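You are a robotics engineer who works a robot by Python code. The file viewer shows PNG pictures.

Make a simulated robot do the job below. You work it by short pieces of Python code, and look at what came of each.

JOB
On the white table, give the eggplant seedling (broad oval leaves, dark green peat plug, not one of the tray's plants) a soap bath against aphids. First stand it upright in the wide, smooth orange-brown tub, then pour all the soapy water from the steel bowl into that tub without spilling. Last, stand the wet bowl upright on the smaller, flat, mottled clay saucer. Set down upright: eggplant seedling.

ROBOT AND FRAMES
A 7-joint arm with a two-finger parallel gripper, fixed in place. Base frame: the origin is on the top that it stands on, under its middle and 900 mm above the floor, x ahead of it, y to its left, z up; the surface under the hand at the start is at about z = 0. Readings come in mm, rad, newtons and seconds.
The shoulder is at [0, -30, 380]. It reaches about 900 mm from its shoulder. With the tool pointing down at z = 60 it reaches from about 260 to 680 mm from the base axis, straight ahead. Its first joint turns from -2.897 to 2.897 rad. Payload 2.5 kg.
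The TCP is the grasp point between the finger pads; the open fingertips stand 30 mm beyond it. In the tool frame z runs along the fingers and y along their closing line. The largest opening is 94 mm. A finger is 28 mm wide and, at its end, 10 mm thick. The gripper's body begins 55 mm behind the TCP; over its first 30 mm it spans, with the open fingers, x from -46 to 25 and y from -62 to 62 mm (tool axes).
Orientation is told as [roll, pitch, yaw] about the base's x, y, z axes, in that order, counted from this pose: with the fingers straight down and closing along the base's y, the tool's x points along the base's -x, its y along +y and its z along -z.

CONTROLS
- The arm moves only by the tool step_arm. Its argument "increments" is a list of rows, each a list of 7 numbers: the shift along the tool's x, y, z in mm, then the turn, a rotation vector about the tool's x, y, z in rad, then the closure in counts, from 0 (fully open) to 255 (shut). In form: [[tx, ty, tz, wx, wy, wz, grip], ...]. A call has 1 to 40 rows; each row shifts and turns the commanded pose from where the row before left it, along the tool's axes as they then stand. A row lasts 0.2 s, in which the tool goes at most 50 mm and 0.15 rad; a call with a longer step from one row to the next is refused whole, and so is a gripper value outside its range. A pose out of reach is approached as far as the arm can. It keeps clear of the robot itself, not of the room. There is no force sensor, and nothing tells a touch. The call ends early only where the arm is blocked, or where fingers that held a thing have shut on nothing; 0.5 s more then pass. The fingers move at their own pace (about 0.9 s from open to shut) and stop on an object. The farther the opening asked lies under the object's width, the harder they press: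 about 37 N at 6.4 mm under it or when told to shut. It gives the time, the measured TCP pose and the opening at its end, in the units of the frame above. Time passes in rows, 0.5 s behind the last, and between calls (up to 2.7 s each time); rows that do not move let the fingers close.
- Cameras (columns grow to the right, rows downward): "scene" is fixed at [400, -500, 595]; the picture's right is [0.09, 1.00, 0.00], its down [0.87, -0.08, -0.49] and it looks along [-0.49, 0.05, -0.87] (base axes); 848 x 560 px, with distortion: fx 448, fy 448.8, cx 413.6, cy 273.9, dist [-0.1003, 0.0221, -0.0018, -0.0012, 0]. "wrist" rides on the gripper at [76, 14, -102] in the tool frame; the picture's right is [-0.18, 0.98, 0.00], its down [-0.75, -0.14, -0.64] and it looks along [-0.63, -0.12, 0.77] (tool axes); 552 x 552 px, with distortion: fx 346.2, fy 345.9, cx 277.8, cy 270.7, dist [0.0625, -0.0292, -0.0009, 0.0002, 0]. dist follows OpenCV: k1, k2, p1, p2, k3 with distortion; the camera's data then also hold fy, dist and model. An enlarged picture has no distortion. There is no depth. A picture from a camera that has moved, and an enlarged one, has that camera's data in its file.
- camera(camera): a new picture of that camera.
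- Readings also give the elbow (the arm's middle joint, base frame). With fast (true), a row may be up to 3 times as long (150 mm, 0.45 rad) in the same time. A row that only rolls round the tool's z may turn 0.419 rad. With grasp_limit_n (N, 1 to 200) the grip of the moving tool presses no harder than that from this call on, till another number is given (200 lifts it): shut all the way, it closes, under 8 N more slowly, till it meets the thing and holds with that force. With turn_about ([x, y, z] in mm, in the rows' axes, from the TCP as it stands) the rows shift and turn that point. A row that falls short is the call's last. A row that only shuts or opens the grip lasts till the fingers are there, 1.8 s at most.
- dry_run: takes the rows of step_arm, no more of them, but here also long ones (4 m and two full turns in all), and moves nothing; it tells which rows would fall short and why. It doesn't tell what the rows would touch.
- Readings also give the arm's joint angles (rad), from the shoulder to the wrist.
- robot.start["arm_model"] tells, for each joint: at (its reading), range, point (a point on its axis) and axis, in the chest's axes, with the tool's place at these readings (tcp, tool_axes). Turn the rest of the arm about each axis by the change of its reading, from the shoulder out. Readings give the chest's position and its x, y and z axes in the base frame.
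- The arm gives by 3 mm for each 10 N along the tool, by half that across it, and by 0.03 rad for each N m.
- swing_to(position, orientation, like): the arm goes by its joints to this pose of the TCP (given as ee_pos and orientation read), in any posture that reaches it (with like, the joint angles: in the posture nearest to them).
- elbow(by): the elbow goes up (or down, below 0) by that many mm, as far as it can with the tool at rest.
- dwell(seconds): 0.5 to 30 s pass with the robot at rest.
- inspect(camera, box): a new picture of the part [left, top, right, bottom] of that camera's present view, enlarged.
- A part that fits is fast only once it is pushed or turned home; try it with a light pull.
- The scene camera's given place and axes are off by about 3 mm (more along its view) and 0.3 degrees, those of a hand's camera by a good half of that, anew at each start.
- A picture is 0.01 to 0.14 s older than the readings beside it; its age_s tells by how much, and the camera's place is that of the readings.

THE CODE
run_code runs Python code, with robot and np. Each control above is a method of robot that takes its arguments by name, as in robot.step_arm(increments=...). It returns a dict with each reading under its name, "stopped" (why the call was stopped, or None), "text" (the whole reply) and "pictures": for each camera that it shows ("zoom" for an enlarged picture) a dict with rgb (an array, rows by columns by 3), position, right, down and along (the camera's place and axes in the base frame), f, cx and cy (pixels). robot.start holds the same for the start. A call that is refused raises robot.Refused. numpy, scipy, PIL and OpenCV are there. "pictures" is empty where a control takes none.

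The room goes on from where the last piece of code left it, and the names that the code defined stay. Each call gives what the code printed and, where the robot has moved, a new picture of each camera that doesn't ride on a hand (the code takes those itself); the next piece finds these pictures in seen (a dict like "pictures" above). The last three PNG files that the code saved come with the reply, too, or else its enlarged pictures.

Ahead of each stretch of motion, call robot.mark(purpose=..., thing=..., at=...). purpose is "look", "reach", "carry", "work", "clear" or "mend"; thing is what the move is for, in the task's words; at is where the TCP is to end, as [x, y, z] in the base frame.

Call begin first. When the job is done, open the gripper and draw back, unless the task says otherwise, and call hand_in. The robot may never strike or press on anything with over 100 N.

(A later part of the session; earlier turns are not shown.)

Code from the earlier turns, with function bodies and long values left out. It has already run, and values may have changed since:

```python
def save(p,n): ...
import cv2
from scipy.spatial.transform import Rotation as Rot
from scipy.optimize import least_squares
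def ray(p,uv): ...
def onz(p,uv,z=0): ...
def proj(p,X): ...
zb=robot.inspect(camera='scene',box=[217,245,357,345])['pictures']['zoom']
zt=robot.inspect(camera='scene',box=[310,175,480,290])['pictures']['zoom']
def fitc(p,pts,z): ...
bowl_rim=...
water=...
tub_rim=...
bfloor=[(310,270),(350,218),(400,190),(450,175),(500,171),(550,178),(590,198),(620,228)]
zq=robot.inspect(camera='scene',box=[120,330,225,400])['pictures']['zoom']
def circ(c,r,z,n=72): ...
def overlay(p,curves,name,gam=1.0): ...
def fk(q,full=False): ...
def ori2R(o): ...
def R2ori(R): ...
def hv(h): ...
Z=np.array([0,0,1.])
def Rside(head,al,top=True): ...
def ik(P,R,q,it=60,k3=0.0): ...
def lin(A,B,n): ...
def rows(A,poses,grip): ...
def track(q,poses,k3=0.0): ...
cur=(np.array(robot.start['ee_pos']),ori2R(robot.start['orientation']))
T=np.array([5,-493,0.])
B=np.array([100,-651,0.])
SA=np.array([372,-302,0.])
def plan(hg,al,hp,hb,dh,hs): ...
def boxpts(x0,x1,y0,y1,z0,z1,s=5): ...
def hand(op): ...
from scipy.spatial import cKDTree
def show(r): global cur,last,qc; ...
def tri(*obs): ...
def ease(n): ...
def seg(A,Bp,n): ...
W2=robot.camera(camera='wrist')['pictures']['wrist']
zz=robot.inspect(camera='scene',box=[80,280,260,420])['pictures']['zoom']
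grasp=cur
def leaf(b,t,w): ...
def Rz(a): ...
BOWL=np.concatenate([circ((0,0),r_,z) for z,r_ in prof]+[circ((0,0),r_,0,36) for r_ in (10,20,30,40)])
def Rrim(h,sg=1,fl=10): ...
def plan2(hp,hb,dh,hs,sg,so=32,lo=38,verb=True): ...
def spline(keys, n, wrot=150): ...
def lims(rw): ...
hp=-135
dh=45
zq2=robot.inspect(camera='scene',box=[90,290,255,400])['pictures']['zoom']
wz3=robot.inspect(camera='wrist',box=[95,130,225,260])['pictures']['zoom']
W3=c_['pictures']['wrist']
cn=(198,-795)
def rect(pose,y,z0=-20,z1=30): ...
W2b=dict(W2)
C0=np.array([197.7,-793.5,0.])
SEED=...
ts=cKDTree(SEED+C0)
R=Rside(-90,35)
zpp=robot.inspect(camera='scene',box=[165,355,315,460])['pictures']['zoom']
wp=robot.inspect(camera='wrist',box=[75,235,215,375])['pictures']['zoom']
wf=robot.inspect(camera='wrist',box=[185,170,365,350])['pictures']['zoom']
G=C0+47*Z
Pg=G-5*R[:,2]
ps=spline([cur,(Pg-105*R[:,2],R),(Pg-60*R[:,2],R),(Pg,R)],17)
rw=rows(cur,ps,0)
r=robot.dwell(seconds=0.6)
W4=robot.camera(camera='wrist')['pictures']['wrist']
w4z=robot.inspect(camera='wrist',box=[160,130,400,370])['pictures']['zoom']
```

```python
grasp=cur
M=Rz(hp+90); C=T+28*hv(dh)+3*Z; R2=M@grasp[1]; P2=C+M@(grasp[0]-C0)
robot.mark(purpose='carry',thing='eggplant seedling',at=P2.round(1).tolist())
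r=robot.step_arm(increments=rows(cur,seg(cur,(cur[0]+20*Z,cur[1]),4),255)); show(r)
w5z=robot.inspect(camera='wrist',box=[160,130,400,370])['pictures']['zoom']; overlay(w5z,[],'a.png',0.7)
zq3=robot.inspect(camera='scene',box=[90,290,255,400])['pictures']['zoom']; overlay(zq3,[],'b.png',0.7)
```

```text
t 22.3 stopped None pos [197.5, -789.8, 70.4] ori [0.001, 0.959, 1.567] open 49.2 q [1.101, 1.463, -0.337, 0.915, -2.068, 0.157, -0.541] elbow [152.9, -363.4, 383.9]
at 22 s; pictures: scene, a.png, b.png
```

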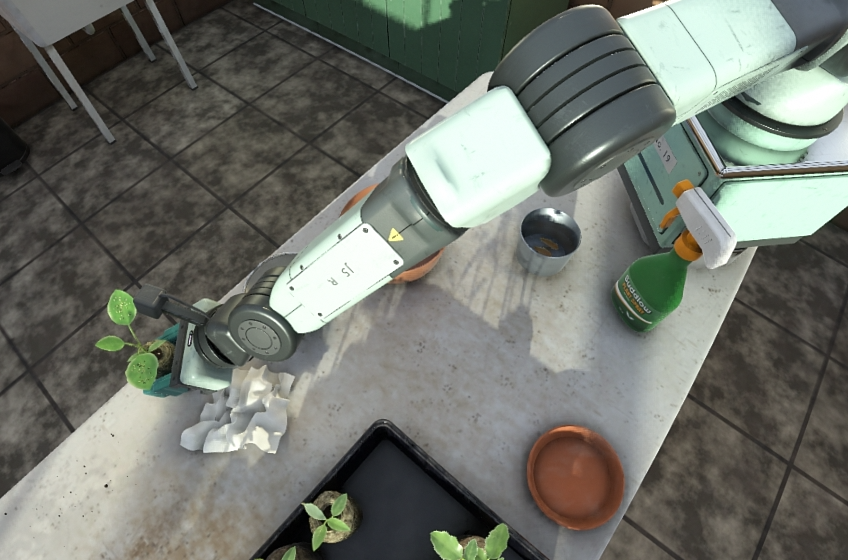

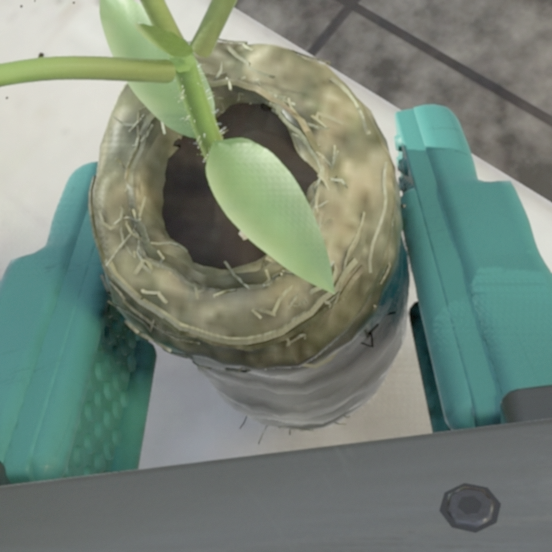

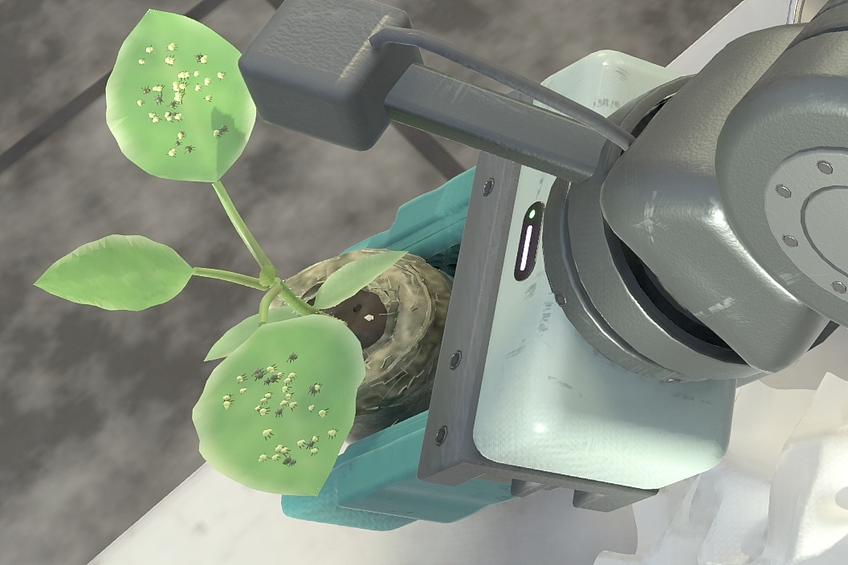

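```python
ps=spline([cur,(grasp[0]+np.array([0,5,95]),cur[1]),((grasp[0]+P2)/2+100*Z,Rz(-24)@cur[1]),(P2+70*Z,R2)],19)
rw=rows(cur,ps,255); print(lims(rw),robot.dry_run(increments=rw)['text'])
r=robot.step_arm(increments=rw); show(r); print(ps[-1][0],R2ori(R2))
W5=robot.camera(camera='wrist')['pictures']['wrist']; save(W5,'w3.png')
overlay(W5,[circ(T,84.5,50),circ(T,71.5,3),circ(B,60.5,49)],'a.png')
w6z=robot.inspect(camera='wrist',box=[160,130,400,370])['pictures']['zoom']; overlay(w6z,[],'b.png',0.7)
```

```text
(np.float64(33.4), np.float64(0.074)) every row is in reach
t 26.4 stopped None pos [25.5, -470.6, 124.0] ori [-0.006, 0.961, 0.784] open 49.8 q [0.958, 0.956, -0.209, 2.213, -1.929, 0.805, 0.094] elbow [178.0, -299.0, 562.7]
[  27.132 -470.302  124.4  ] [0.001 0.959 0.782]
at 26 s; pictures: scene, w3.png, a.png, b.png
```

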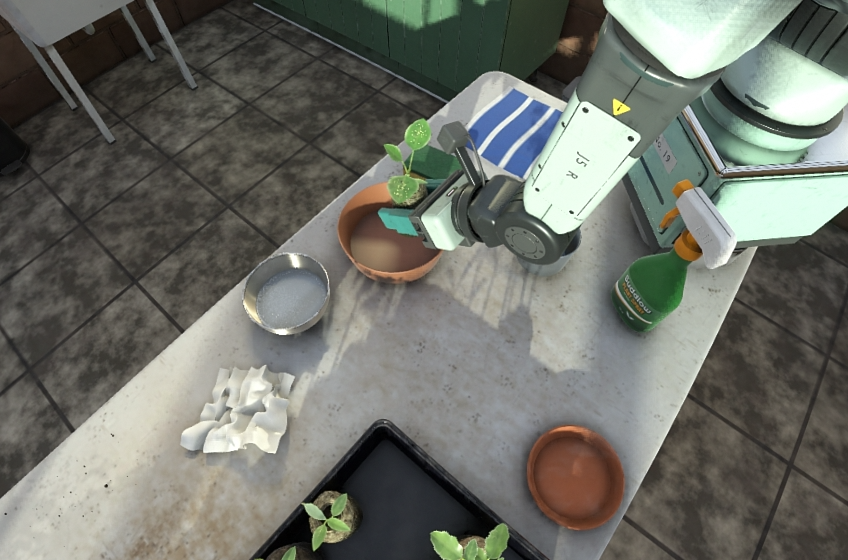

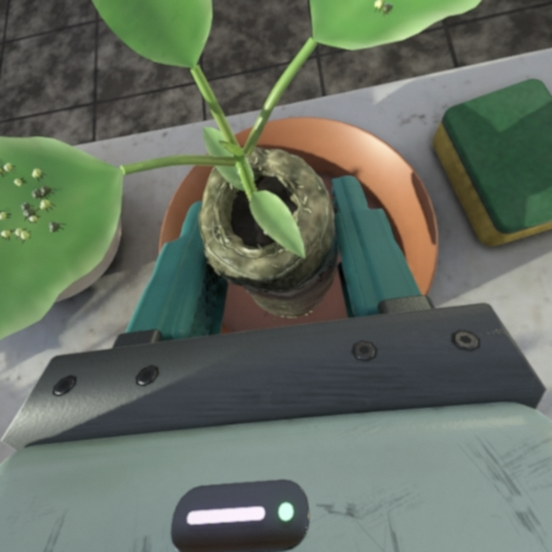

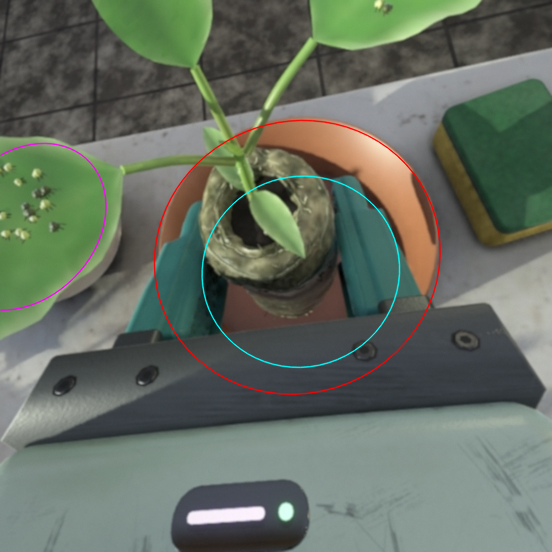

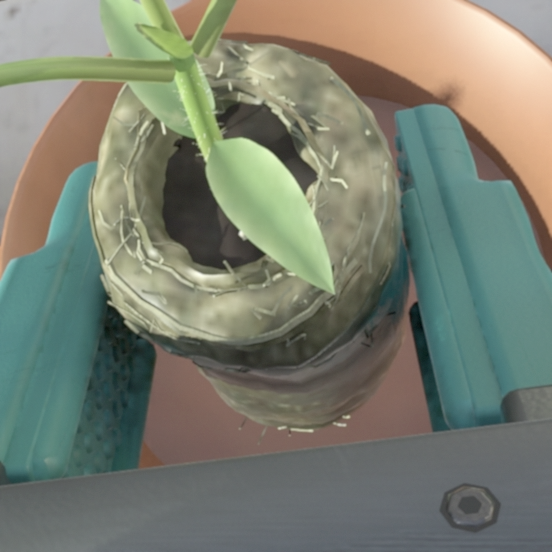

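```python
trw=[(159,248),(166,212),(188,172),(262,122),(300,116),(345,121),(385,141),(418,180),(435,218),(439,250),(432,284)]
for z in (44,48,50,54): print(z,fitc(W5,trw,z),fitc(zt,tub_rim,z))
tfw=[(365,96),(400,103),(480,150),(498,178),(146,447),(160,463)]
for z in (0,3,6): print('floor',z,fitc(w6z,tfw,z))
T=np.array([3,-493,0.])
TUB=np.concatenate([circ(T,75+8.5*z/50,z,120) for z in range(0,51,5)]+[circ(T,71+10.5*z/50,z,120) for z in range(0,51,5)]); ttub=cKDTree(TUB)
def hand(op):
    h=op/2
    return dict(f=np.r_[boxpts(-14,14,h,h+10,5,30),boxpts(-14,14,-h-10,-h,5,30),boxpts(-14,14,h,h+14,-55,5),boxpts(-14,14,-h-14,-h,-55,5)],
      body=boxpts(-25,25,-62,62,-110,-55),blk=boxpts(-46,-25,-20,20,-95,-55),cam=boxpts(62,102,-4,34,-128,-90),
      wr=np.concatenate([circ((0,0),48,z,36) for z in range(-250,-109,10)]))
for so in (24,28,32):
    C=T+so*hv(dh)+3*Z; P2=C+M@(grasp[0]-C0)
    print(so,{k:float(ttub.query(v@R2.T+P2)[0].min().round(0)) for k,v in hand(68).items()})
```

```text
44 (array([  -0.385, -496.841]), np.float64(85.54106201441812), np.float64(0.5059012013336948)) (array([   2.868, -491.626]), np.float64(85.40827094604228), np.float64(0.2590218520166257))
48 (array([   0.463, -495.532]), np.float64(83.83790498078406), np.float64(0.49582850444297627)) (array([   5.751, -491.687]), np.float64(84.78824720051816), np.float64(0.25714147559545497))
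50 (array([   0.887, -494.877]), np.float64(82.98632646396679), np.float64(0.490792155997626)) (array([   7.192, -491.718]), np.float64(84.47823532775442), np.float64(0.2562012873848629))
54 (array([   1.735, -493.568]), np.float64(81.28316943033548), np.float64(0.48071945910689945)) (array([  10.075, -491.778]), np.float64(83.85821158223116), np.float64(0.2543209109636879))
floor 0 (array([   0.76 , -498.256]), np.float64(71.38529998956295), np.float64(0.534724729612369))
floor 3 (array([   1.268, -497.434]), np.float64(70.51083735188345), np.float64(0.5281744062606217))
floor 6 (array([   1.776, -496.611]), np.float64(69.63637471419898), np.float64(0.5216240829089122))
24 {'f': 10.0, 'body': 16.0, 'blk': 12.0, 'cam': 107.0, 'wr': 68.0}
28 {'f': 9.0, 'body': 17.0, 'blk': 15.0, 'cam': 107.0, 'wr': 72.0}
32 {'f': 6.0, 'body': 19.0, 'blk': 18.0, 'cam': 107.0, 'wr': 75.0}
at 26 s; pictures: none, as the robot has not moved
```

```python
T=np.array([2.5,-494.5,0.])
C=T+29*hv(dh)+2*Z; P2=C+M@(grasp[0]-C0)
robot.mark(purpose='carry',thing='eggplant seedling',at=P2.round(1).tolist())
cmd=ps[-1]
r=robot.step_arm(increments=rows(cmd,seg(cmd,(P2,R2),9),255)); show(r); print(P2); cmd=(P2,R2)
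W6=robot.camera(camera='wrist')['pictures']['wrist']; overlay(W6,[circ(T,84,48),circ(T,71,3)],'w3.png')
w7z=robot.inspect(camera='wrist',box=[160,130,400,370])['pictures']['zoom']; overlay(w7z,[],'b.png',0.7)
zt2=robot.inspect(camera='scene',box=[300,140,530,295])['pictures']['zoom']; overlay(zt2,[],'a.png',0.8)
```

```text
t 28.4 stopped None pos [22.6, -470.9, 55.3] ori [0.0, 0.964, 0.787] open 49.6 q [0.974, 1.157, -0.187, 2.105, -1.974, 0.841, 0.206] elbow [191.8, -323.9, 492.0]
[  25.34  -471.095   53.4  ]
at 28 s; pictures: scene, w3.png, b.png, a.png
```

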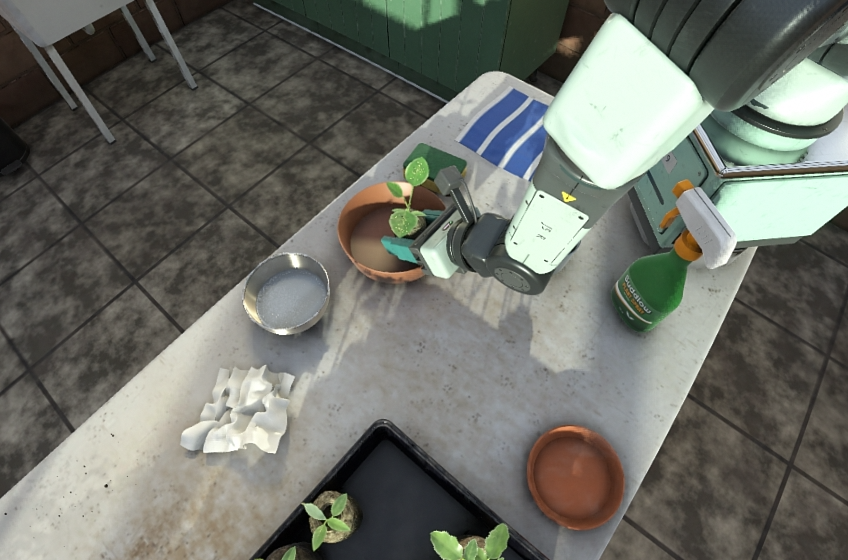

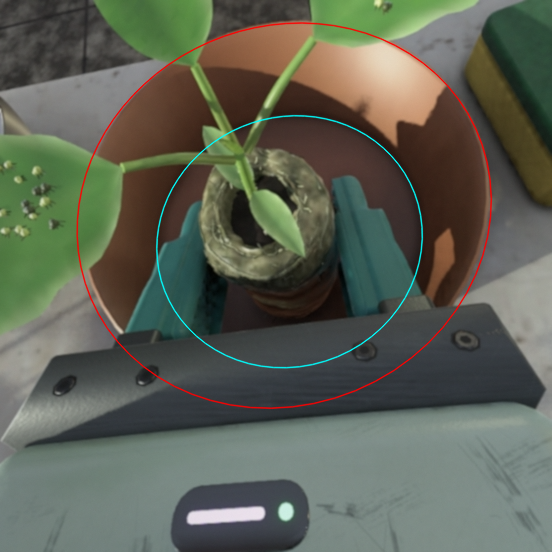

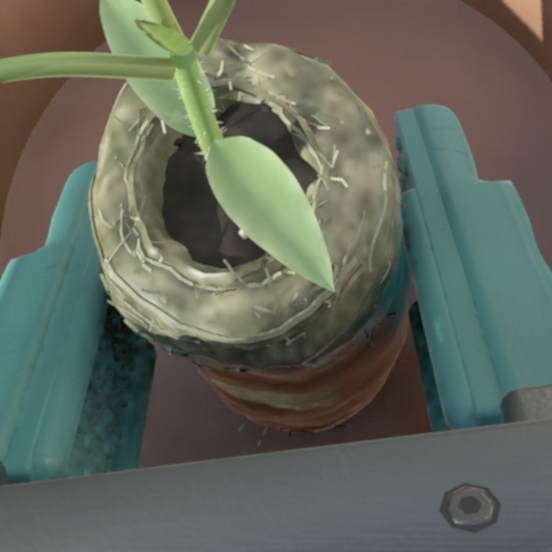

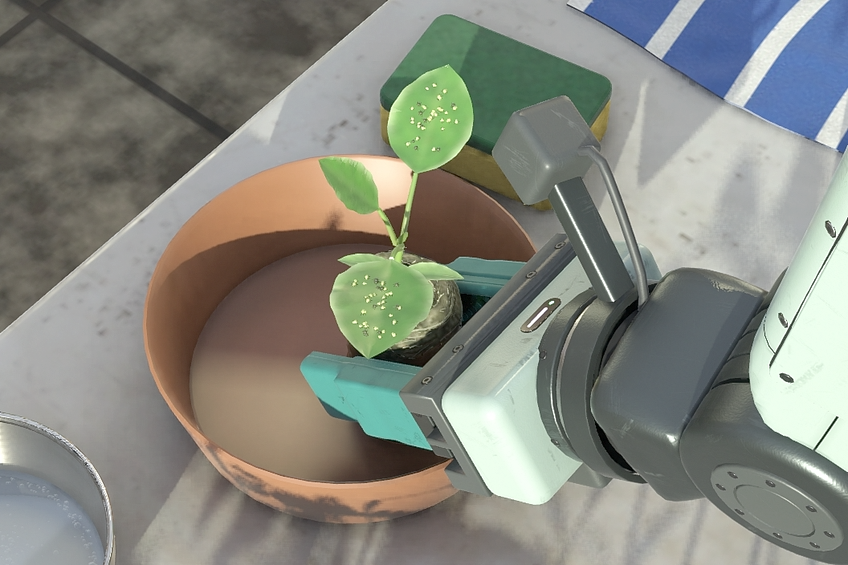

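```python
brw=[(277,322),(282,292),(297,264),(314,248),(345,232),(380,227),(415,234),(445,253),(466,279),(474,300)]
for z in (45,48,51): print(z,fitc(W3,brw,z),fitc(zb,bowl_rim,z))
B=np.array([99.5,-650.5,0])
def pourkeys(hb,dh,hs,lo=38):
    Rb=Rrim(hb,-1); Pb=B+59*hv(hb)+56*Z
    K=[(Pb-90*Rb[:,2],Rb),(Pb,Rb),(Pb+70*Z,Rb)]
    d=hv(dh); a=np.cross(Z,d); Rc=Rrim(dh-180,-1); rel=-119*d+7*Z
    for th,lz in [(0,120),(20,105),(40,92),(60,80),(80,78),(98,98),(50,120),(0,130)]:
        M_=Rot.from_rotvec(a*np.radians(th)).as_matrix(); K.append((T-lo*d+lz*Z+M_@rel,M_@Rc))
    Rs=Rrim(hs,-1); K+=[(SA+59*hv(hs)+130*Z,Rs),(SA+59*hv(hs)+60*Z,Rs)]
    return K
def ik3(P,R,q,q3):
    q=np.array(q,float)
    f=lambda x:(lambda pm:np.r_[(pm[0]-P)/300,Rot.from_matrix(R@pm[1].T).as_rotvec(),x[2]-q3])(fk(x))
    s=least_squares(f,q); return s.x,s.cost
for dh_ in (45,35):
  K=pourkeys(195,dh_,235)
  for q3 in (0.6,0.9,1.2):
    q,c_=ik3(*K[0],[1.73,1.24,0.38,0.81,-0.21,1.2,-0.28],q3); print(dh_,q3,q.round(2),c_,fk(q,True)[2][3].round(0))
    A=K[0]
    for k in K[1:]:
        Q=track(q,lin(A,k,15),0); q=Q[-1,:7]; A=k; print('  ',Q[-1].round(2),fk(q,True)[2][3].round(0))
```

```text
45 (array([  98.358, -650.415]), np.float64(61.518640615603985), np.float64(0.6340323460631486)) (array([  99.117, -650.388]), np.float64(60.91603450512807), np.float64(0.2342890978458979))
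48 (array([  98.83, -650.23]), np.float64(60.71060242888595), np.float64(0.6257044255807175)) (array([ 100.758, -649.568]), np.float64(60.58376522600885), np.float64(0.23301115731219274))
51 (array([  99.302, -650.044]), np.float64(59.902564242166754), np.float64(0.6173765050982741)) (array([ 102.399, -648.747]), np.float64(60.25149594689135), np.float64(0.23173321677850106))
45 0.6 [ 1.82  1.25  0.6   0.93 -0.45  1.11 -0.07] 2.01590634884433e-26 [ -69. -381.  464.]
   [ 1.78  1.41  0.57  0.88 -0.48  1.01 -0.07  0.  ] [ -56. -392.  407.]
   [ 1.8   1.27  0.59  0.95 -0.45  1.07 -0.04  0.  ] [ -63. -384.  457.]
   [ 2.11  1.21  0.66  1.17 -0.59  1.1  -0.68  0.  ] [-163. -343.  481.]
   [ 2.02  0.97  0.49  1.53 -0.81  0.72 -0.34  0.  ] [-125. -325.  560.]
   [ 1.64  0.78  0.06  1.83 -1.27  0.41  0.35  0.  ] [ -19. -314.  612.]
   [ 1.36  0.78 -0.11  2.04 -1.96  0.64  1.22  0.  ] [  54. -308.  613.]
   [ 1.19  0.88 -0.12  2.15 -2.02  1.09  1.51  0.  ] [ 108. -316.  583.]
   [ 1.04  1.   -0.15  2.17 -1.91  1.43  1.64  0.  ] [ 161. -316.  545.]
   [ 1.44  0.69 -0.12  1.95 -1.56  0.43  0.73  0.  ] [  30. -289.  638.]
   [ 2.09  1.18  0.61  1.17 -0.53  1.1  -0.7   0.  ] [-156. -343.  492.]
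   [ 1.27  0.92  0.59  1.85 -0.54  0.58  0.21  0.  ] [ 112. -318.  578.]
   [ 1.2   1.06  0.49  1.8  -0.6   0.47  0.24  0.  ] [ 137. -336.  530.]
45 0.9 [ 1.92  1.34  0.9   0.93 -0.77  1.2   0.06] 2.1939813853082597e-18 [ -96. -379.  440.]
   [ 1.87  1.49  0.86  0.88 -0.81  1.09  0.06  0.  ] [ -82. -388.  385.]
   [ 1.9   1.36  0.89  0.95 -0.78  1.16  0.09  0.  ] [ -91. -382.  432.]
   [ 2.22  1.32  0.94  1.17 -0.88  1.22 -0.54  0.  ] [-195. -334.  450.]
   [ 2.21  1.09  0.82  1.53 -1.14  0.9  -0.17  0.  ] [-178. -316.  527.]
   [ 2.05  0.89  0.62  1.83 -1.59  0.76  0.43  0.  ] [-122. -309.  585.]
   [ 1.89  0.87  0.54  2.04 -2.02  1.04  0.98  0.  ] [ -76. -320.  592.]
   [ 1.7   0.95  0.46  2.15 -2.15  1.48  1.28  0.  ] [ -23. -347.  564.]
   [ 1.53  1.06  0.39  2.17 -2.12  1.85  1.43  0.  ] [  28. -364.  529.]
   [ 1.99  0.78  0.6   1.95 -1.75  0.85  0.67  0.  ] [ -94. -294.  617.]
   [ 2.21  1.29  0.91  1.17 -0.84  1.21 -0.55  0.  ] [-191. -333.  460.]
   [ 1.47  1.07  0.9   1.85 -0.95  0.75  0.51  0.  ] [  63. -357.  534.]
   [ 1.4   1.19  0.78  1.8  -1.05  0.65  0.56  0.  ] [  84. -370.  490.]
45 1.2 [ 1.99  1.46  1.2   0.93 -1.08  1.32  0.15] 5.461350913834637e-24 [-116. -378.  407.]
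   [ 1.94  1.59  1.15  0.88 -1.13  1.2   0.15  0.  ] [-100. -383.  355.]
   [ 1.97  1.48  1.19  0.95 -1.09  1.28  0.19  0.  ] [-111. -380.  399.]
   [ 2.3   1.45  1.21  1.16 -1.15  1.36 -0.45  0.  ] [-217. -325.  409.]
   [ 2.34  1.27  1.13  1.53 -1.42  1.14 -0.09  0.  ] [-224. -307.  471.]
   [ 2.3   1.12  1.03  1.83 -1.79  1.1   0.38  0.  ] [-201. -304.  521.]
   [ 2.17  1.08  0.93  2.04 -2.13  1.35  0.81  0.  ] [-163. -322.  533.]
   [ 1.97  1.13  0.8   2.15 -2.3   1.74  1.08  0.  ] [-109. -355.  513.]
   [ 1.8   1.2   0.69  2.17 -2.34  2.09  1.23  0.  ] [ -56. -378.  485.]
   [ 2.27  1.02  1.04  1.95 -1.9   1.2   0.56  0.  ] [-183. -297.  554.]
   [ 2.3   1.43  1.2   1.17 -1.12  1.36 -0.45  0.  ] [-216. -325.  418.]
   [ 1.62  1.32  1.21  1.85 -1.27  1.04  0.7   0.  ] [  16. -389.  457.]
   [ 1.58  1.43  1.1   1.8  -1.39  0.96  0.71  0.  ] [  29. -395.  414.]
35 0.6 [ 1.82  1.25  0.6   0.93 -0.45  1.11 -0.07] 2.01590634884433e-26 [ -69. -381.  464.]
   [ 1.78  1.41  0.57  0.88 -0.48  1.01 -0.07  0.  ] [ -56. -392.  407.]
   [ 1.8   1.27  0.59  0.95 -0.45  1.07 -0.04  0.  ] [ -63. -384.  457.]
   [ 2.18  1.16  0.64  1.28 -0.56  1.02 -0.53  0.  ] [-180. -327.  499.]
   [ 2.03  0.93  0.44  1.59 -0.79  0.69 -0.19  0.  ] [-125. -318.  571.]
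   [ 1.64  0.78  0.05  1.84 -1.2   0.48  0.43  0.  ] [ -18. -313.  613.]
   [ 1.29  0.8  -0.18  2.01 -1.7   0.65  1.14  0.  ] [  72. -308.  608.]
   [ 1.09  0.91 -0.22  2.07 -1.76  1.02  1.43  0.  ] [ 137. -309.  575.]
   [ 0.93  1.03 -0.25  2.06 -1.66  1.32  1.53  0.  ] [ 190. -302.  536.]
   [ 1.43  0.69 -0.12  1.94 -1.38  0.52  0.7   0.  ] [  32. -290.  637.]
   [ 2.16  1.12  0.59  1.29 -0.49  1.02 -0.57  0.  ] [-173. -327.  510.]
   [ 1.27  0.92  0.59  1.85 -0.55  0.58  0.22  0.  ] [ 111. -319.  577.]
   [ 1.2   1.06  0.49  1.8  -0.61  0.47  0.24  0.  ] [ 136. -336.  530.]
35 0.9 [ 1.92  1.34  0.9   0.93 -0.77  1.2   0.06] 2.1939813853082597e-18 [ -96. -379.  440.]
   [ 1.87  1.49  0.86  0.88 -0.81  1.09  0.06  0.  ] [ -82. -388.  385.]
   [ 1.9   1.36  0.89  0.95 -0.78  1.16  0.09  0.  ] [ -91. -382.  432.]
   [ 2.3   1.27  0.92  1.28 -0.86  1.14 -0.38  0.  ] [-216. -315.  465.]
   [ 2.23  1.05  0.78  1.59 -1.12  0.88 -0.01  0.  ] [-182. -306.  539.]
   [ 2.03  0.88  0.59  1.84 -1.52  0.81  0.55  0.  ] [-116. -308.  590.]
   [ 1.82  0.86  0.48  2.01 -1.85  1.07  1.03  0.  ] [ -58. -323.  593.]
   [ 1.61  0.95  0.4   2.07 -1.94  1.46  1.3   0.  ] [   3. -347.  565.]
   [ 1.43  1.05  0.32  2.06 -1.9   1.78  1.43  0.  ] [  58. -359.  531.]
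   [ 1.94  0.77  0.55  1.94 -1.64  0.9   0.74  0.  ] [ -83. -295.  620.]
   [ 2.29  1.24  0.9   1.29 -0.82  1.13 -0.39  0.  ] [-213. -314.  476.]
   [ 1.47  1.07  0.9   1.85 -0.95  0.76  0.52  0.  ] [  62. -358.  533.]
   [ 1.4   1.2   0.79  1.8  -1.06  0.66  0.56  0.  ] [  83. -371.  489.]
35 1.2 [ 1.99  1.46  1.2   0.93 -1.08  1.32  0.15] 5.461350913834637e-24 [-116. -378.  407.]
   [ 1.94  1.59  1.15  0.88 -1.13  1.2   0.15  0.  ] [-100. -383.  355.]
   [ 1.97  1.48  1.19  0.95 -1.09  1.28  0.19  0.  ] [-111. -380.  399.]
   [ 2.39  1.43  1.2   1.28 -1.14  1.3  -0.26  0.  ] [-243. -304.  419.]
   [ 2.39  1.24  1.11  1.59 -1.41  1.13  0.09  0.  ] [-233. -295.  482.]
   [ 2.29  1.1   1.    1.84 -1.74  1.15  0.53  0.  ] [-197. -302.  529.]
   [ 2.11  1.06  0.89  2.01 -1.99  1.4   0.9   0.  ] [-146. -327.  539.]
   [ 1.89  1.11  0.76  2.07 -2.1   1.75  1.16  0.  ] [ -83. -360.  518.]
   [ 1.71  1.18  0.65  2.06 -2.1   2.07  1.29  0.  ] [ -26. -379.  491.]
   [ 2.24  1.    1.    1.94 -1.81  1.25  0.68  0.  ] [-173. -299.  562.]
   [ 2.39  1.4   1.19  1.29 -1.11  1.31 -0.27  0.  ] [-242. -303.  427.]
   [ 1.62  1.33  1.21  1.85 -1.28  1.05  0.7   0.  ] [  16. -389.  455.]
   [ 1.58  1.44  1.1   1.8  -1.39  0.97  0.71  0.  ] [  28. -395.  412.]
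at 28 s; pictures: none, as the robot has not moved
```

```python
B=np.array([99,-650.3,0])
Cs=cur[0]-M@(grasp[0]-C0); print(Cs)
SEEDW=SEED@M.T+Cs; ts=cKDTree(SEEDW); tb=cKDTree(BOWL+B)
hb=197; Rb=Rrim(hb,-1); Pb=B+59.5*hv(hb)+52.5*Z; Ppb=Pb-80*Rb[:,2]
qb,_=ik3(Ppb,Rb,[1.82,1.25,0.6,0.93,-0.45,1.11,-0.07],0.68); print(qb)
st=cur
end=(st[0]-85*R2[:,2]+np.array([35,-10,45]),Rside(hp-12,45))
psr=spline([st,(st[0]-55*R2[:,2],R2),(st[0]-100*R2[:,2],R2),end],10)
H=np.concatenate(list(hand(70).values()))
Q=track(qc,psr)
for (p,r_),q in zip(psr,Q): X=H@r_.T+p; print(p.round(0),ts.query(X)[0].min().round(0),ttub.query(X)[0].min().round(0),q.round(2))
qa=Q[-1,:7]
for s in np.linspace(0,1,16):
    p,r_=fk(qa+(qb-qa)*s); X=H@r_.T+p; print(round(s,2),p.round(0),r_[:,2].round(2),ts.query(X)[0].min().round(0),tb.query(X)[0].min().round(0))
```

```text
[  20.267 -473.799    3.9  ]
[ 1.839  1.308  0.68   0.899 -0.543  1.136 -0.072]
[  25. -469.   57.] 10.0 9.0 [ 0.97  1.15 -0.19  2.11 -1.97  0.84  0.2   0.  ]
[  31. -462.   64.] 10.0 9.0 [ 0.95  1.13 -0.18  2.13 -1.95  0.84  0.2   0.  ]
[  41. -452.   74.] 10.0 10.0 [ 0.93  1.1  -0.16  2.16 -1.91  0.85  0.18  0.  ]
[  54. -440.   86.] 13.0 11.0 [ 0.89  1.06 -0.15  2.2  -1.86  0.86  0.17  0.  ]
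[  68. -426.  100.] 26.0 21.0 [ 0.86  1.01 -0.13  2.23 -1.8   0.87  0.14  0.  ]
[  82. -421.  116.] 22.0 39.0 [ 0.85  0.95 -0.11  2.23 -1.68  0.84  0.05  0.  ]
[  93. -424.  130.] 15.0 54.0 [ 0.87  0.88 -0.08  2.19 -1.54  0.81 -0.09  0.  ]
[ 101. -428.  140.] 13.0 65.0 [ 0.9   0.84 -0.06  2.15 -1.42  0.79 -0.2   0.  ]
[ 105. -431.  147.] 15.0 72.0 [ 0.92  0.82 -0.04  2.13 -1.34  0.8  -0.27  0.  ]
[ 107. -432.  149.] 16.0 74.0 [ 0.93  0.81 -0.03  2.12 -1.31  0.8  -0.3   0.  ]
0.0 [ 107. -432.  149.] [-0.59 -0.39 -0.71] 16.0 135.0
0.07 [ 113. -448.  141.] [-0.59 -0.35 -0.73] 14.0 117.0
0.13 [ 118. -463.  133.] [-0.59 -0.31 -0.75] 22.0 99.0
0.2 [ 121. -478.  126.] [-0.57 -0.27 -0.77] 32.0 83.0
0.27 [ 124. -493.  119.] [-0.56 -0.22 -0.8 ] 32.0 67.0
0.33 [ 126. -508.  114.] [-0.53 -0.18 -0.83] 34.0 53.0
0.4 [ 126. -524.  109.] [-0.5  -0.13 -0.86] 37.0 41.0
0.47 [ 125. -539.  106.] [-0.45 -0.08 -0.89] 42.0 33.0
0.53 [ 122. -555.  104.] [-0.4  -0.04 -0.91] 49.0 29.0
0.6 [ 117. -572.  103.] [-0.34 -0.   -0.94] 56.0 34.0
0.67 [ 110. -588.  104.] [-0.27  0.03 -0.96] 65.0 34.0
0.73 [ 100. -605.  107.] [-0.19  0.06 -0.98] 75.0 24.0
0.8 [  87. -622.  111.] [-0.11  0.07 -0.99] 83.0 29.0
0.87 [  71. -639.  116.] [-0.02  0.08 -1.  ] 88.0 35.0
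0.93 [  52. -656.  123.] [ 0.07  0.07 -0.99] 95.0 44.0
1.0 [  29. -672.  131.] [ 0.17  0.05 -0.98] 105.0 63.0
at 28 s; pictures: none, as the robot has not moved
```

```python
end=(st[0]-115*R2[:,2]+np.array([22,5,40]),Rside(hp-8,44))
psr=spline([st,(st[0]-55*R2[:,2],R2),(st[0]-110*R2[:,2],R2),end],10)
Q=track(qc,psr)
for (p,r_),q in zip(psr,Q): X=H@r_.T+p; print(p.round(0),ts.query(X)[0].min().round(0),ttub.query(X)[0].min().round(0),q.round(2),fk(q,True)[2][5].round(0))
qa=Q[-1,:7]
for s in np.linspace(0,1,16):
    p,r_=fk(qa+(qb-qa)*s); X=H@r_.T+p; print(round(s,2),p.round(0),r_[:,2].round(2),ts.query(X)[0].min().round(0),tb.query(X)[0].min().round(0))
print(robot.dry_run(increments=rows(cur,psr,68))['text'])
```

```text
[  25. -469.   58.] 10.0 9.0 [ 0.97  1.15 -0.19  2.11 -1.97  0.84  0.2   0.  ] [ 144. -349.  175.]
[  32. -462.   64.] 10.0 9.0 [ 0.95  1.13 -0.18  2.13 -1.95  0.84  0.2   0.  ] [ 151. -343.  182.]
[  42. -451.   75.] 10.0 11.0 [ 0.92  1.09 -0.16  2.16 -1.91  0.85  0.18  0.  ] [ 162. -333.  192.]
[  56. -438.   88.] 14.0 11.0 [ 0.89  1.05 -0.14  2.2  -1.85  0.86  0.16  0.  ] [ 175. -320.  206.]
[  71. -423.  103.] 28.0 24.0 [ 0.85  1.   -0.12  2.24 -1.79  0.87  0.14  0.  ] [ 190. -305.  221.]
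[  85. -412.  120.] 24.0 46.0 [ 0.83  0.94 -0.1   2.26 -1.69  0.86  0.07  0.  ] [ 204. -298.  242.]
[  96. -406.  136.] 27.0 66.0 [ 0.83  0.86 -0.07  2.26 -1.58  0.83 -0.03  0.  ] [ 216. -301.  266.]
[ 105. -402.  150.] 35.0 82.0 [ 0.85  0.81 -0.05  2.25 -1.48  0.81 -0.12  0.  ] [ 224. -305.  286.]
[ 110. -400.  158.] 41.0 91.0 [ 0.86  0.77 -0.03  2.24 -1.41  0.81 -0.18  0.  ] [ 228. -309.  299.]
[ 112. -400.  161.] 44.0 95.0 [ 0.87  0.76 -0.02  2.24 -1.38  0.8  -0.21  0.  ] [ 229. -311.  304.]
0.0 [ 112. -400.  161.] [-0.57 -0.43 -0.69] 44.0 169.0
0.07 [ 119. -418.  152.] [-0.58 -0.4  -0.71] 33.0 150.0
0.13 [ 125. -435.  144.] [-0.58 -0.36 -0.73] 27.0 130.0
0.2 [ 130. -453.  136.] [-0.57 -0.31 -0.76] 26.0 111.0
0.27 [ 133. -470.  128.] [-0.56 -0.26 -0.78] 34.0 93.0
0.33 [ 136. -487.  122.] [-0.54 -0.21 -0.81] 43.0 76.0
0.4 [ 136. -505.  116.] [-0.51 -0.16 -0.84] 44.0 59.0
0.47 [ 135. -522.  112.] [-0.47 -0.11 -0.87] 47.0 46.0
0.53 [ 132. -541.  109.] [-0.42 -0.06 -0.9 ] 50.0 37.0
0.6 [ 127. -559.  107.] [-0.36 -0.01 -0.93] 57.0 33.0
0.67 [ 119. -578.  107.] [-0.29  0.03 -0.96] 65.0 38.0
0.73 [ 109. -597.  109.] [-0.21  0.06 -0.98] 74.0 31.0
0.8 [  95. -616.  112.] [-0.12  0.08 -0.99] 83.0 30.0
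0.87 [  77. -636.  117.] [-0.03  0.08 -1.  ] 90.0 36.0
0.93 [  55. -654.  124.] [ 0.07  0.07 -0.99] 95.0 43.0
1.0 [  29. -672.  131.] [ 0.17  0.05 -0.98] 105.0 63.0
every row is in reach
at 28 s; pictures: scene
```

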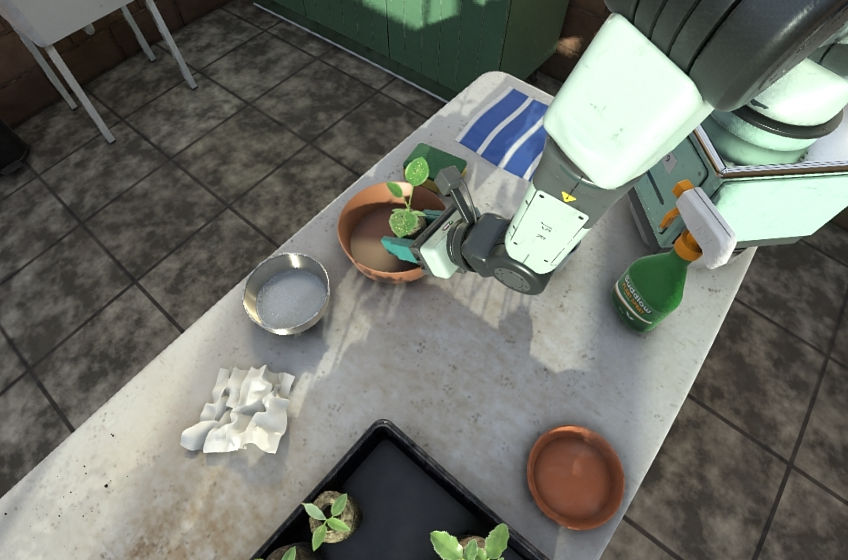

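```python
robot.mark(purpose='clear',thing='eggplant seedling',at=end[0].round(1).tolist())
r=robot.step_arm(increments=[[0,0,0,0,0,0,68]]); show(r)
if r['opening']>64:
    r=robot.step_arm(increments=rows(cmd,psr,[68]*7+[157]*3),grasp_limit_n=200); show(r); print(end[0])
W7=robot.camera(camera='wrist')['pictures']['wrist']; save(W7,'w3.png')
zt3=robot.inspect(camera='scene',box=[300,140,530,295])['pictures']['zoom']; overlay(zt3,[circ((5.75,-491.7),84.8,48)],'a.png',0.8)
```

```text
t 29.7 stopped None pos [23.4, -470.4, 52.7] ori [-0.009, 0.962, 0.778] open 68.4 q [0.977, 1.164, -0.185, 2.1, -1.983, 0.84, 0.218] elbow [186.3, -325.9, 491.5]
t 32.2 stopped None pos [109.6, -398.7, 160.1] ori [0.0, 0.806, 0.645] open 35.6 q [0.869, 0.761, -0.021, 2.243, -1.396, 0.806, -0.192] elbow [180.4, -243.0, 621.1]
[ 111.501 -399.667  161.349]
at 32 s; pictures: scene, w3.png, a.png
```

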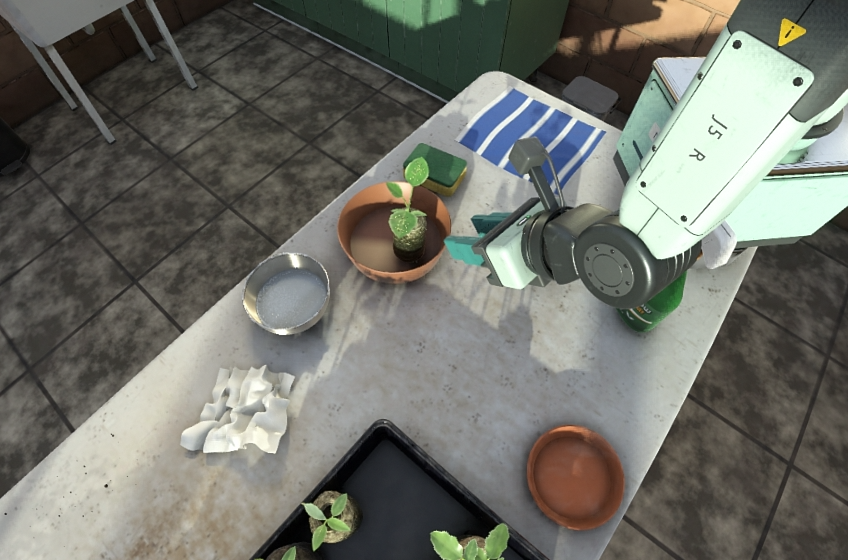

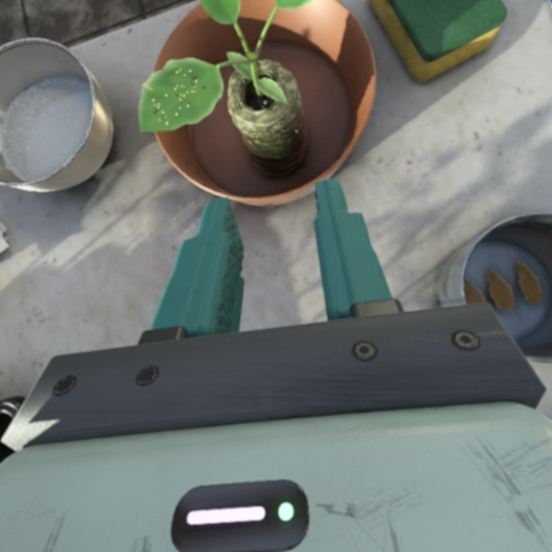

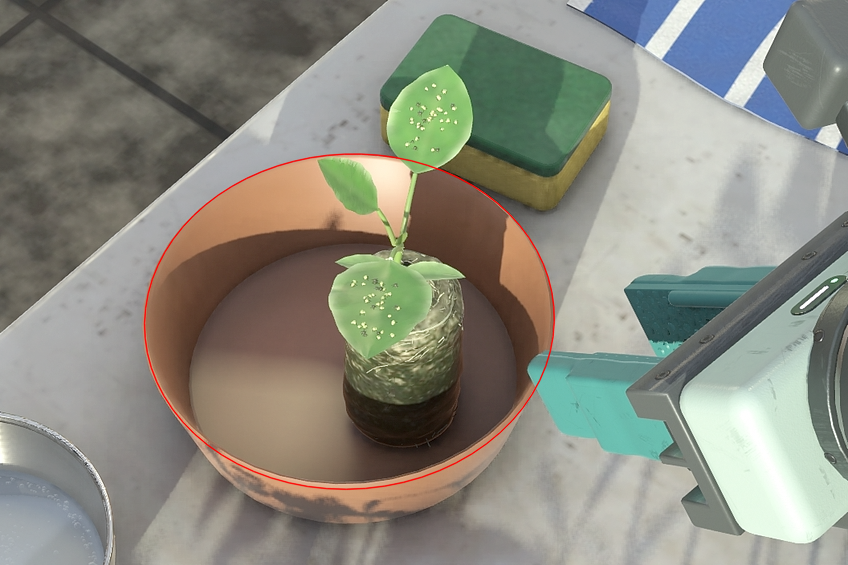

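```python
wb=robot.inspect(camera='wrist',box=[0,20,190,210])['pictures']['zoom']
overlay(wb,[circ(B,60.7,47.5),circ(B,56.8,21.5),circ(B,50,0),circ(B,52,15)],'a.png')
H=np.concatenate(list(hand(36).values()))
print([ (int(ts.query(H@r_.T+p)[0].min()),int(tb.query(H@r_.T+p)[0].min())) for p,r_ in [fk(qc+(qb-qc)*s) for s in np.linspace(0,1,16)]])
robot.mark(purpose='reach',thing='steel bowl',at=Pb.round(1).tolist())
r=robot.swing_to(position=Ppb.tolist(),orientation=R2ori(Rb).tolist(),like=qb.tolist()); show(r); print(Ppb,R2ori(Rb)); cmd=(Ppb,Rb)
W8=robot.camera(camera='wrist')['pictures']['wrist']; save(W8,'w3.png'); overlay(W8,[circ(B,60.7,47.5),circ(B,52,15),circ(T,84,48)],'b.png')
```

```text
[(45, 180), (32, 160), (23, 141), (21, 122), (25, 103), (32, 86), (38, 68), (41, 52), (48, 38), (55, 30), (64, 29), (74, 25), (82, 31), (89, 38), (94, 41), (104, 55)]
t 35.0 stopped None pos [28.2, -672.5, 131.3] ori [0.176, 0.004, -1.273] open 35.6 q [1.822, 1.302, 0.634, 0.888, -0.492, 1.134, -0.098] elbow [-70.9, -384.4, 447.2]
[  28.815 -671.758  131.285] [ 0.175  0.    -1.274]
at 35 s; pictures: scene, a.png, w3.png, b.png
```

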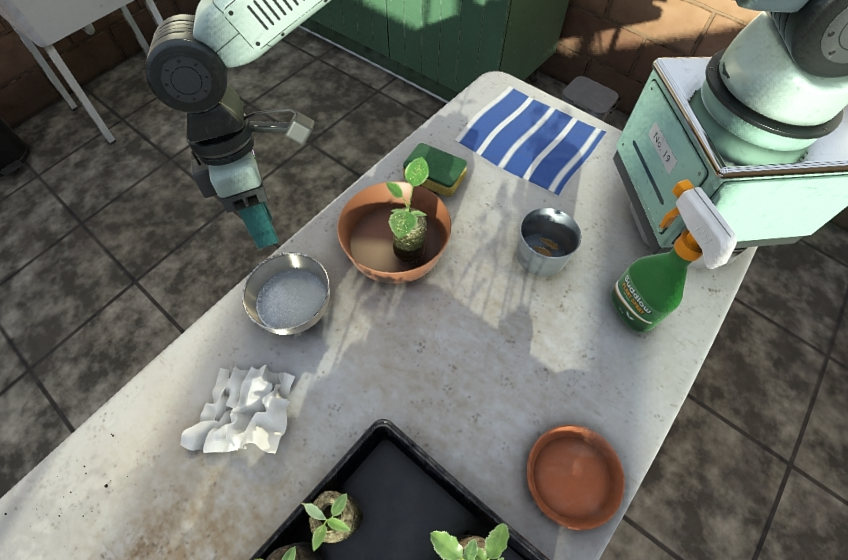

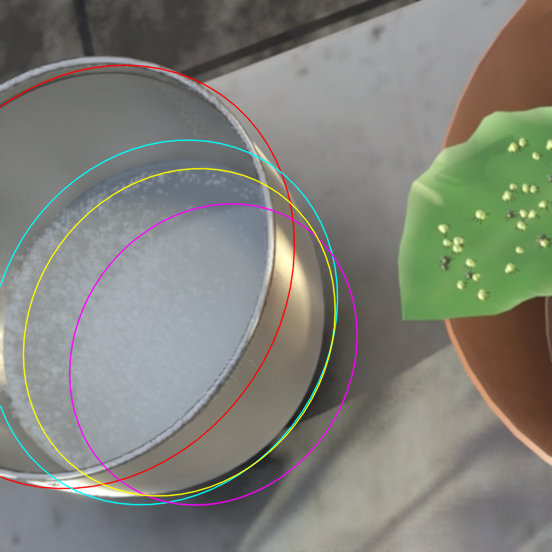

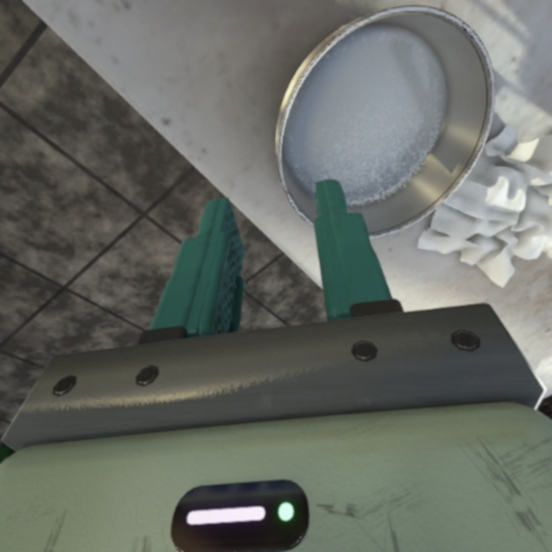

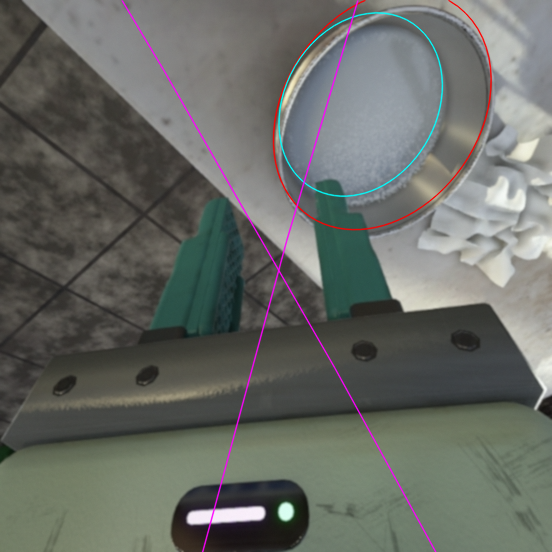

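```python
zb2=robot.inspect(camera='scene',box=[217,245,357,345])['pictures']['zoom']; overlay(zb2,[circ((100.76,-649.57),60.6,48)],'a.png')
wb2=robot.inspect(camera='wrist',box=[260,0,510,250])['pictures']['zoom']; save(wb2,'b.png'); save(wb,'c.png')
```

```text
at 35 s; pictures: a.png, b.png, c.png
```

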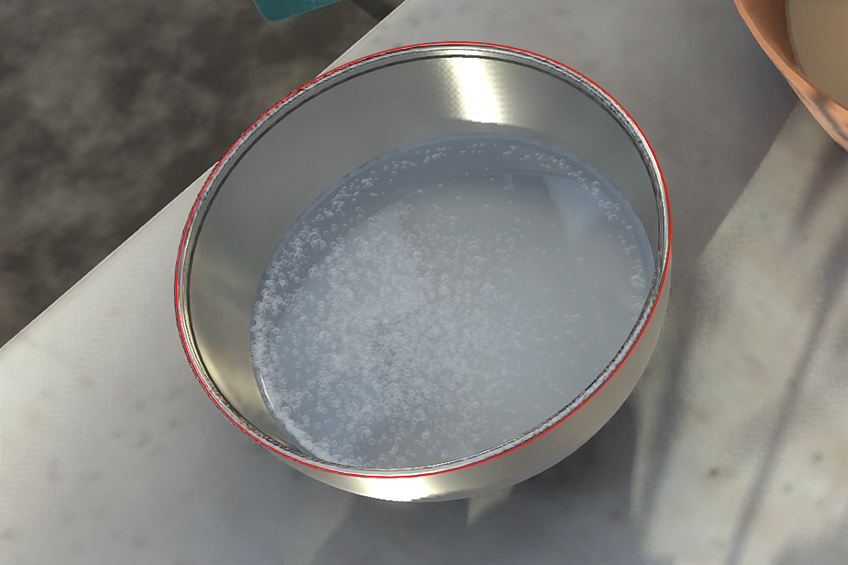

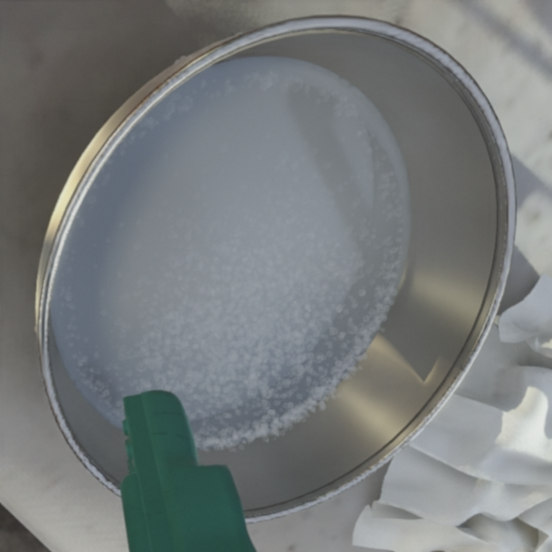

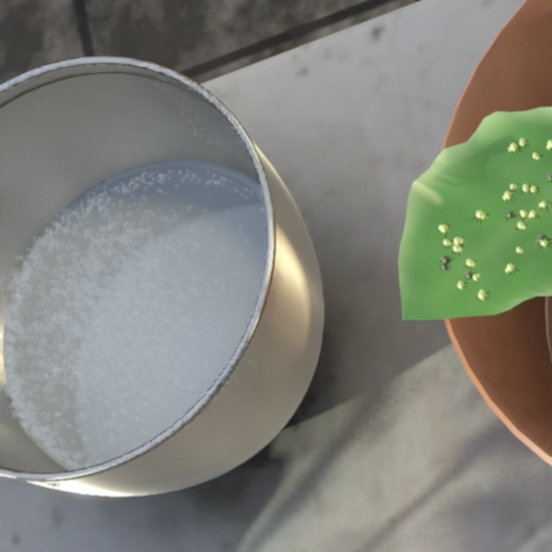

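```python
# rim bead centre line
r1=[(45,300),(55,245),(80,190),(130,118),(190,70),(260,35),(340,21),(400,35),(450,65),(490,118),(509,190),(503,270),(478,340),(440,398),(380,458),(320,496),(260,516),(110,485),(72,443),(48,380)]
r2=[(0,87),(50,67),(105,60),(160,69),(210,98),(248,143),(269,205),(270,265),(252,325),(220,382),(170,432),(110,464),(50,477),(0,472)]
r3=[(179,290),(190,231),(222,165),(268,118),(320,81),(391,54),(455,46),(529,58),(597,92),(646,150),(666,225),(656,294),(617,361),(557,417),(488,453),(420,471),(350,471),(292,455),(233,414),(194,355)]
for z in (46,50,54,58): print(z,[ (np.round(c,1).tolist(),round(float(r_),1),round(float(e),2)) for c,r_,e in (fitc(wb2,r1,z),fitc(wb,r2,z),fitc(zb,r3,z),fitc(W3,brw,z))])
w1=[(225,60),(280,56),(335,75),(380,115),(405,170),(410,230),(400,290),(370,350),(320,408),(260,441),(210,449),(110,420),(70,375),(52,325)]
w2=[(260,185),(225,165),(170,160),(110,178),(60,215),(20,265),(5,330),(10,395),(35,440),(65,468)]
for z in (14,18,22,26): print('water',z,[ (np.round(c,1).tolist(),round(float(r_),1),round(float(e),2)) for c,r_,e in (fitc(wb2,w1,z),fitc(wb,w2,z),fitc(zb,water,z))])
f2=[(262,205),(215,210),(160,238),(110,290),(82,350),(77,410),(88,460)]
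for z in (2,6,10): print('floor',z,[ (np.round(c,1).tolist(),round(float(r_),1),round(float(e),2)) for c,r_,e in (fitc(wb,f2,z),fitc(zb,bfloor,z))])
```

```text
46 [([103.8, -656.7], 61.3, 0.24), ([99.6, -659.1], 60.6, 0.21), ([99.9, -650.1], 59.6, 0.27), ([98.5, -650.4], 61.2, 0.63)]
50 [([101.6, -655.5], 60.0, 0.24), ([99.9, -654.4], 59.6, 0.2), ([102.1, -649.0], 59.2, 0.27), ([99.1, -650.1], 60.2, 0.62)]
54 [([99.5, -654.4], 58.7, 0.23), ([100.2, -649.7], 58.6, 0.2), ([104.3, -647.9], 58.7, 0.26), ([99.8, -649.9], 59.1, 0.61)]
58 [([97.3, -653.2], 57.4, 0.23), ([100.5, -644.9], 57.6, 0.2), ([106.5, -646.8], 58.3, 0.26), ([100.4, -649.6], 58.0, 0.6)]
water 14 [([104.6, -657.5], 53.9, 0.68), ([99.7, -658.5], 52.8, 0.42), ([99.9, -650.2], 52.1, 0.21)]
water 18 [([102.8, -656.5], 52.9, 0.67), ([100.0, -654.3], 52.0, 0.41), ([101.9, -649.1], 51.7, 0.21)]
water 22 [([100.9, -655.4], 51.9, 0.66), ([100.3, -650.2], 51.2, 0.4), ([104.0, -648.1], 51.4, 0.21)]
water 26 [([99.1, -654.4], 51.0, 0.64), ([100.5, -646.0], 50.5, 0.4), ([106.1, -647.1], 51.0, 0.21)]
floor 2 [([101.1, -636.1], 56.3, 0.18), ([100.3, -649.8], 47.9, 0.43)]
floor 6 [([101.3, -632.4], 55.5, 0.18), ([102.4, -648.8], 47.6, 0.43)]
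floor 10 [([101.6, -628.8], 54.7, 0.17), ([104.4, -647.8], 47.3, 0.43)]
at 35 s; pictures: none, as the robot has not moved
```

```python
B=np.array([100,-653,0.]); HB=52.5
Pb=B+59*hv(hb)+57*Z
robot.mark(purpose='reach',thing='steel bowl',at=Pb.round(1).tolist())
r=robot.step_arm(increments=rows(cmd,seg(cmd,(Pb,Rb),8),157)); show(r); print(Pb); cmd=(Pb,Rb)
W9=robot.camera(camera='wrist')['pictures']['wrist']; overlay(W9,[circ(B,59,HB),rect(cur,0)],'b.png',0.8)
zb3=robot.inspect(camera='scene',box=[200,215,380,345])['pictures']['zoom']; save(zb3,'a.png')
```

```text
t 36.9 stopped None pos [43.3, -670.5, 57.6] ori [0.174, 0.004, -1.272] open 35.6 q [1.77, 1.436, 0.593, 0.815, -0.497, 1.054, -0.108] elbow [-52.9, -392.2, 399.6]
[  43.578 -670.25    57.   ]
at 37 s; pictures: scene, b.png, a.png
```

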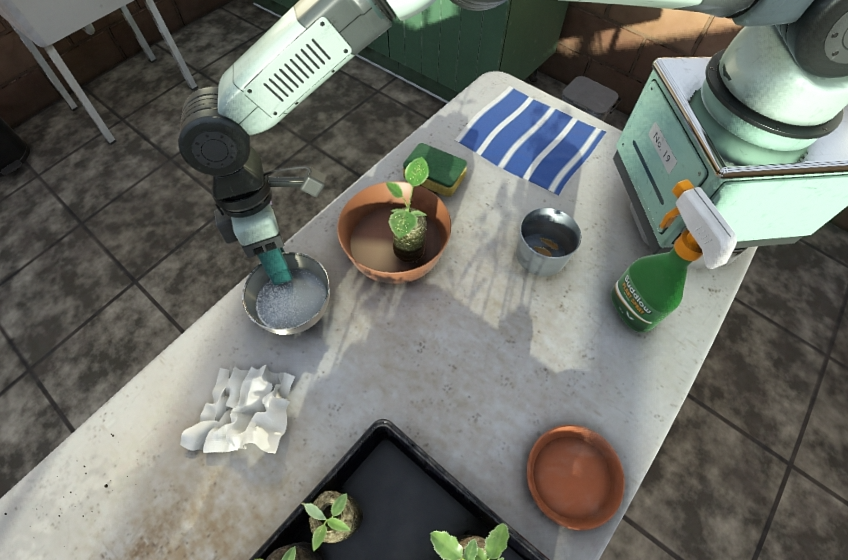

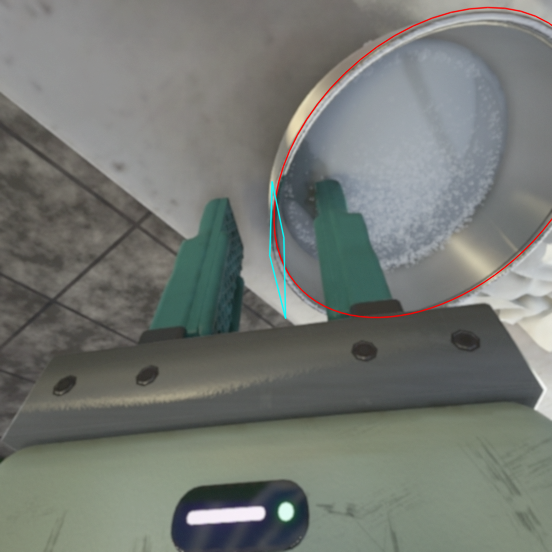

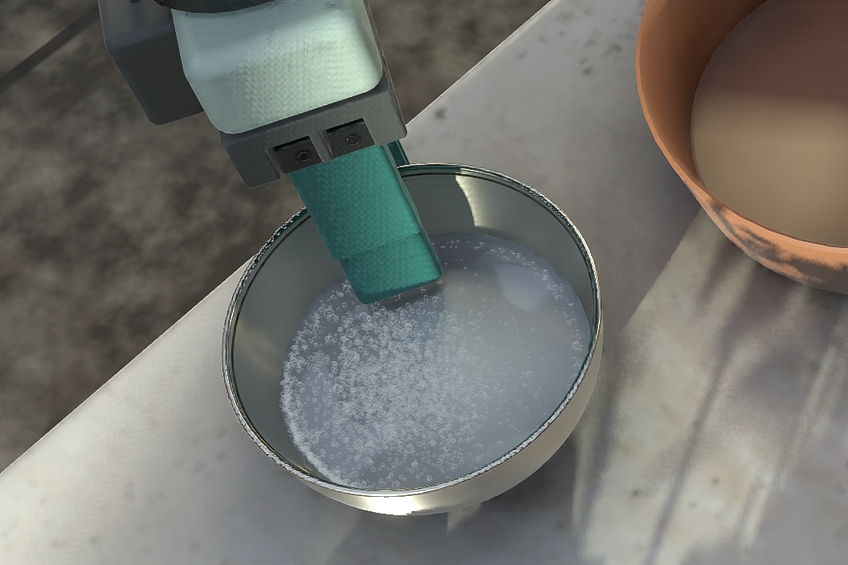

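```python
w9z=robot.inspect(camera='wrist',box=[222,0,552,330])['pictures']['zoom']; save(w9z,'c.png')
r=robot.step_arm(increments=[[0,0,0,0,0,0,255],[0,0,0,0,0,0,255]]); show(r)
w10z=robot.inspect(camera='wrist',box=[222,0,552,330])['pictures']['zoom']; save(w10z,'b.png')
zb4=robot.inspect(camera='scene',box=[200,215,380,345])['pictures']['zoom']; overlay(zb4,[circ((100.76,-649.57),60.6,48)],'a.png')
```

```text
t 38.5 stopped None pos [43.3, -670.1, 57.4] ori [0.17, 0.004, -1.272] open 7.1 q [1.77, 1.433, 0.59, 0.822, -0.499, 1.051, -0.105] elbow [-49.4, -392.2, 399.7]
at 39 s; pictures: scene, c.png, b.png, a.png
```

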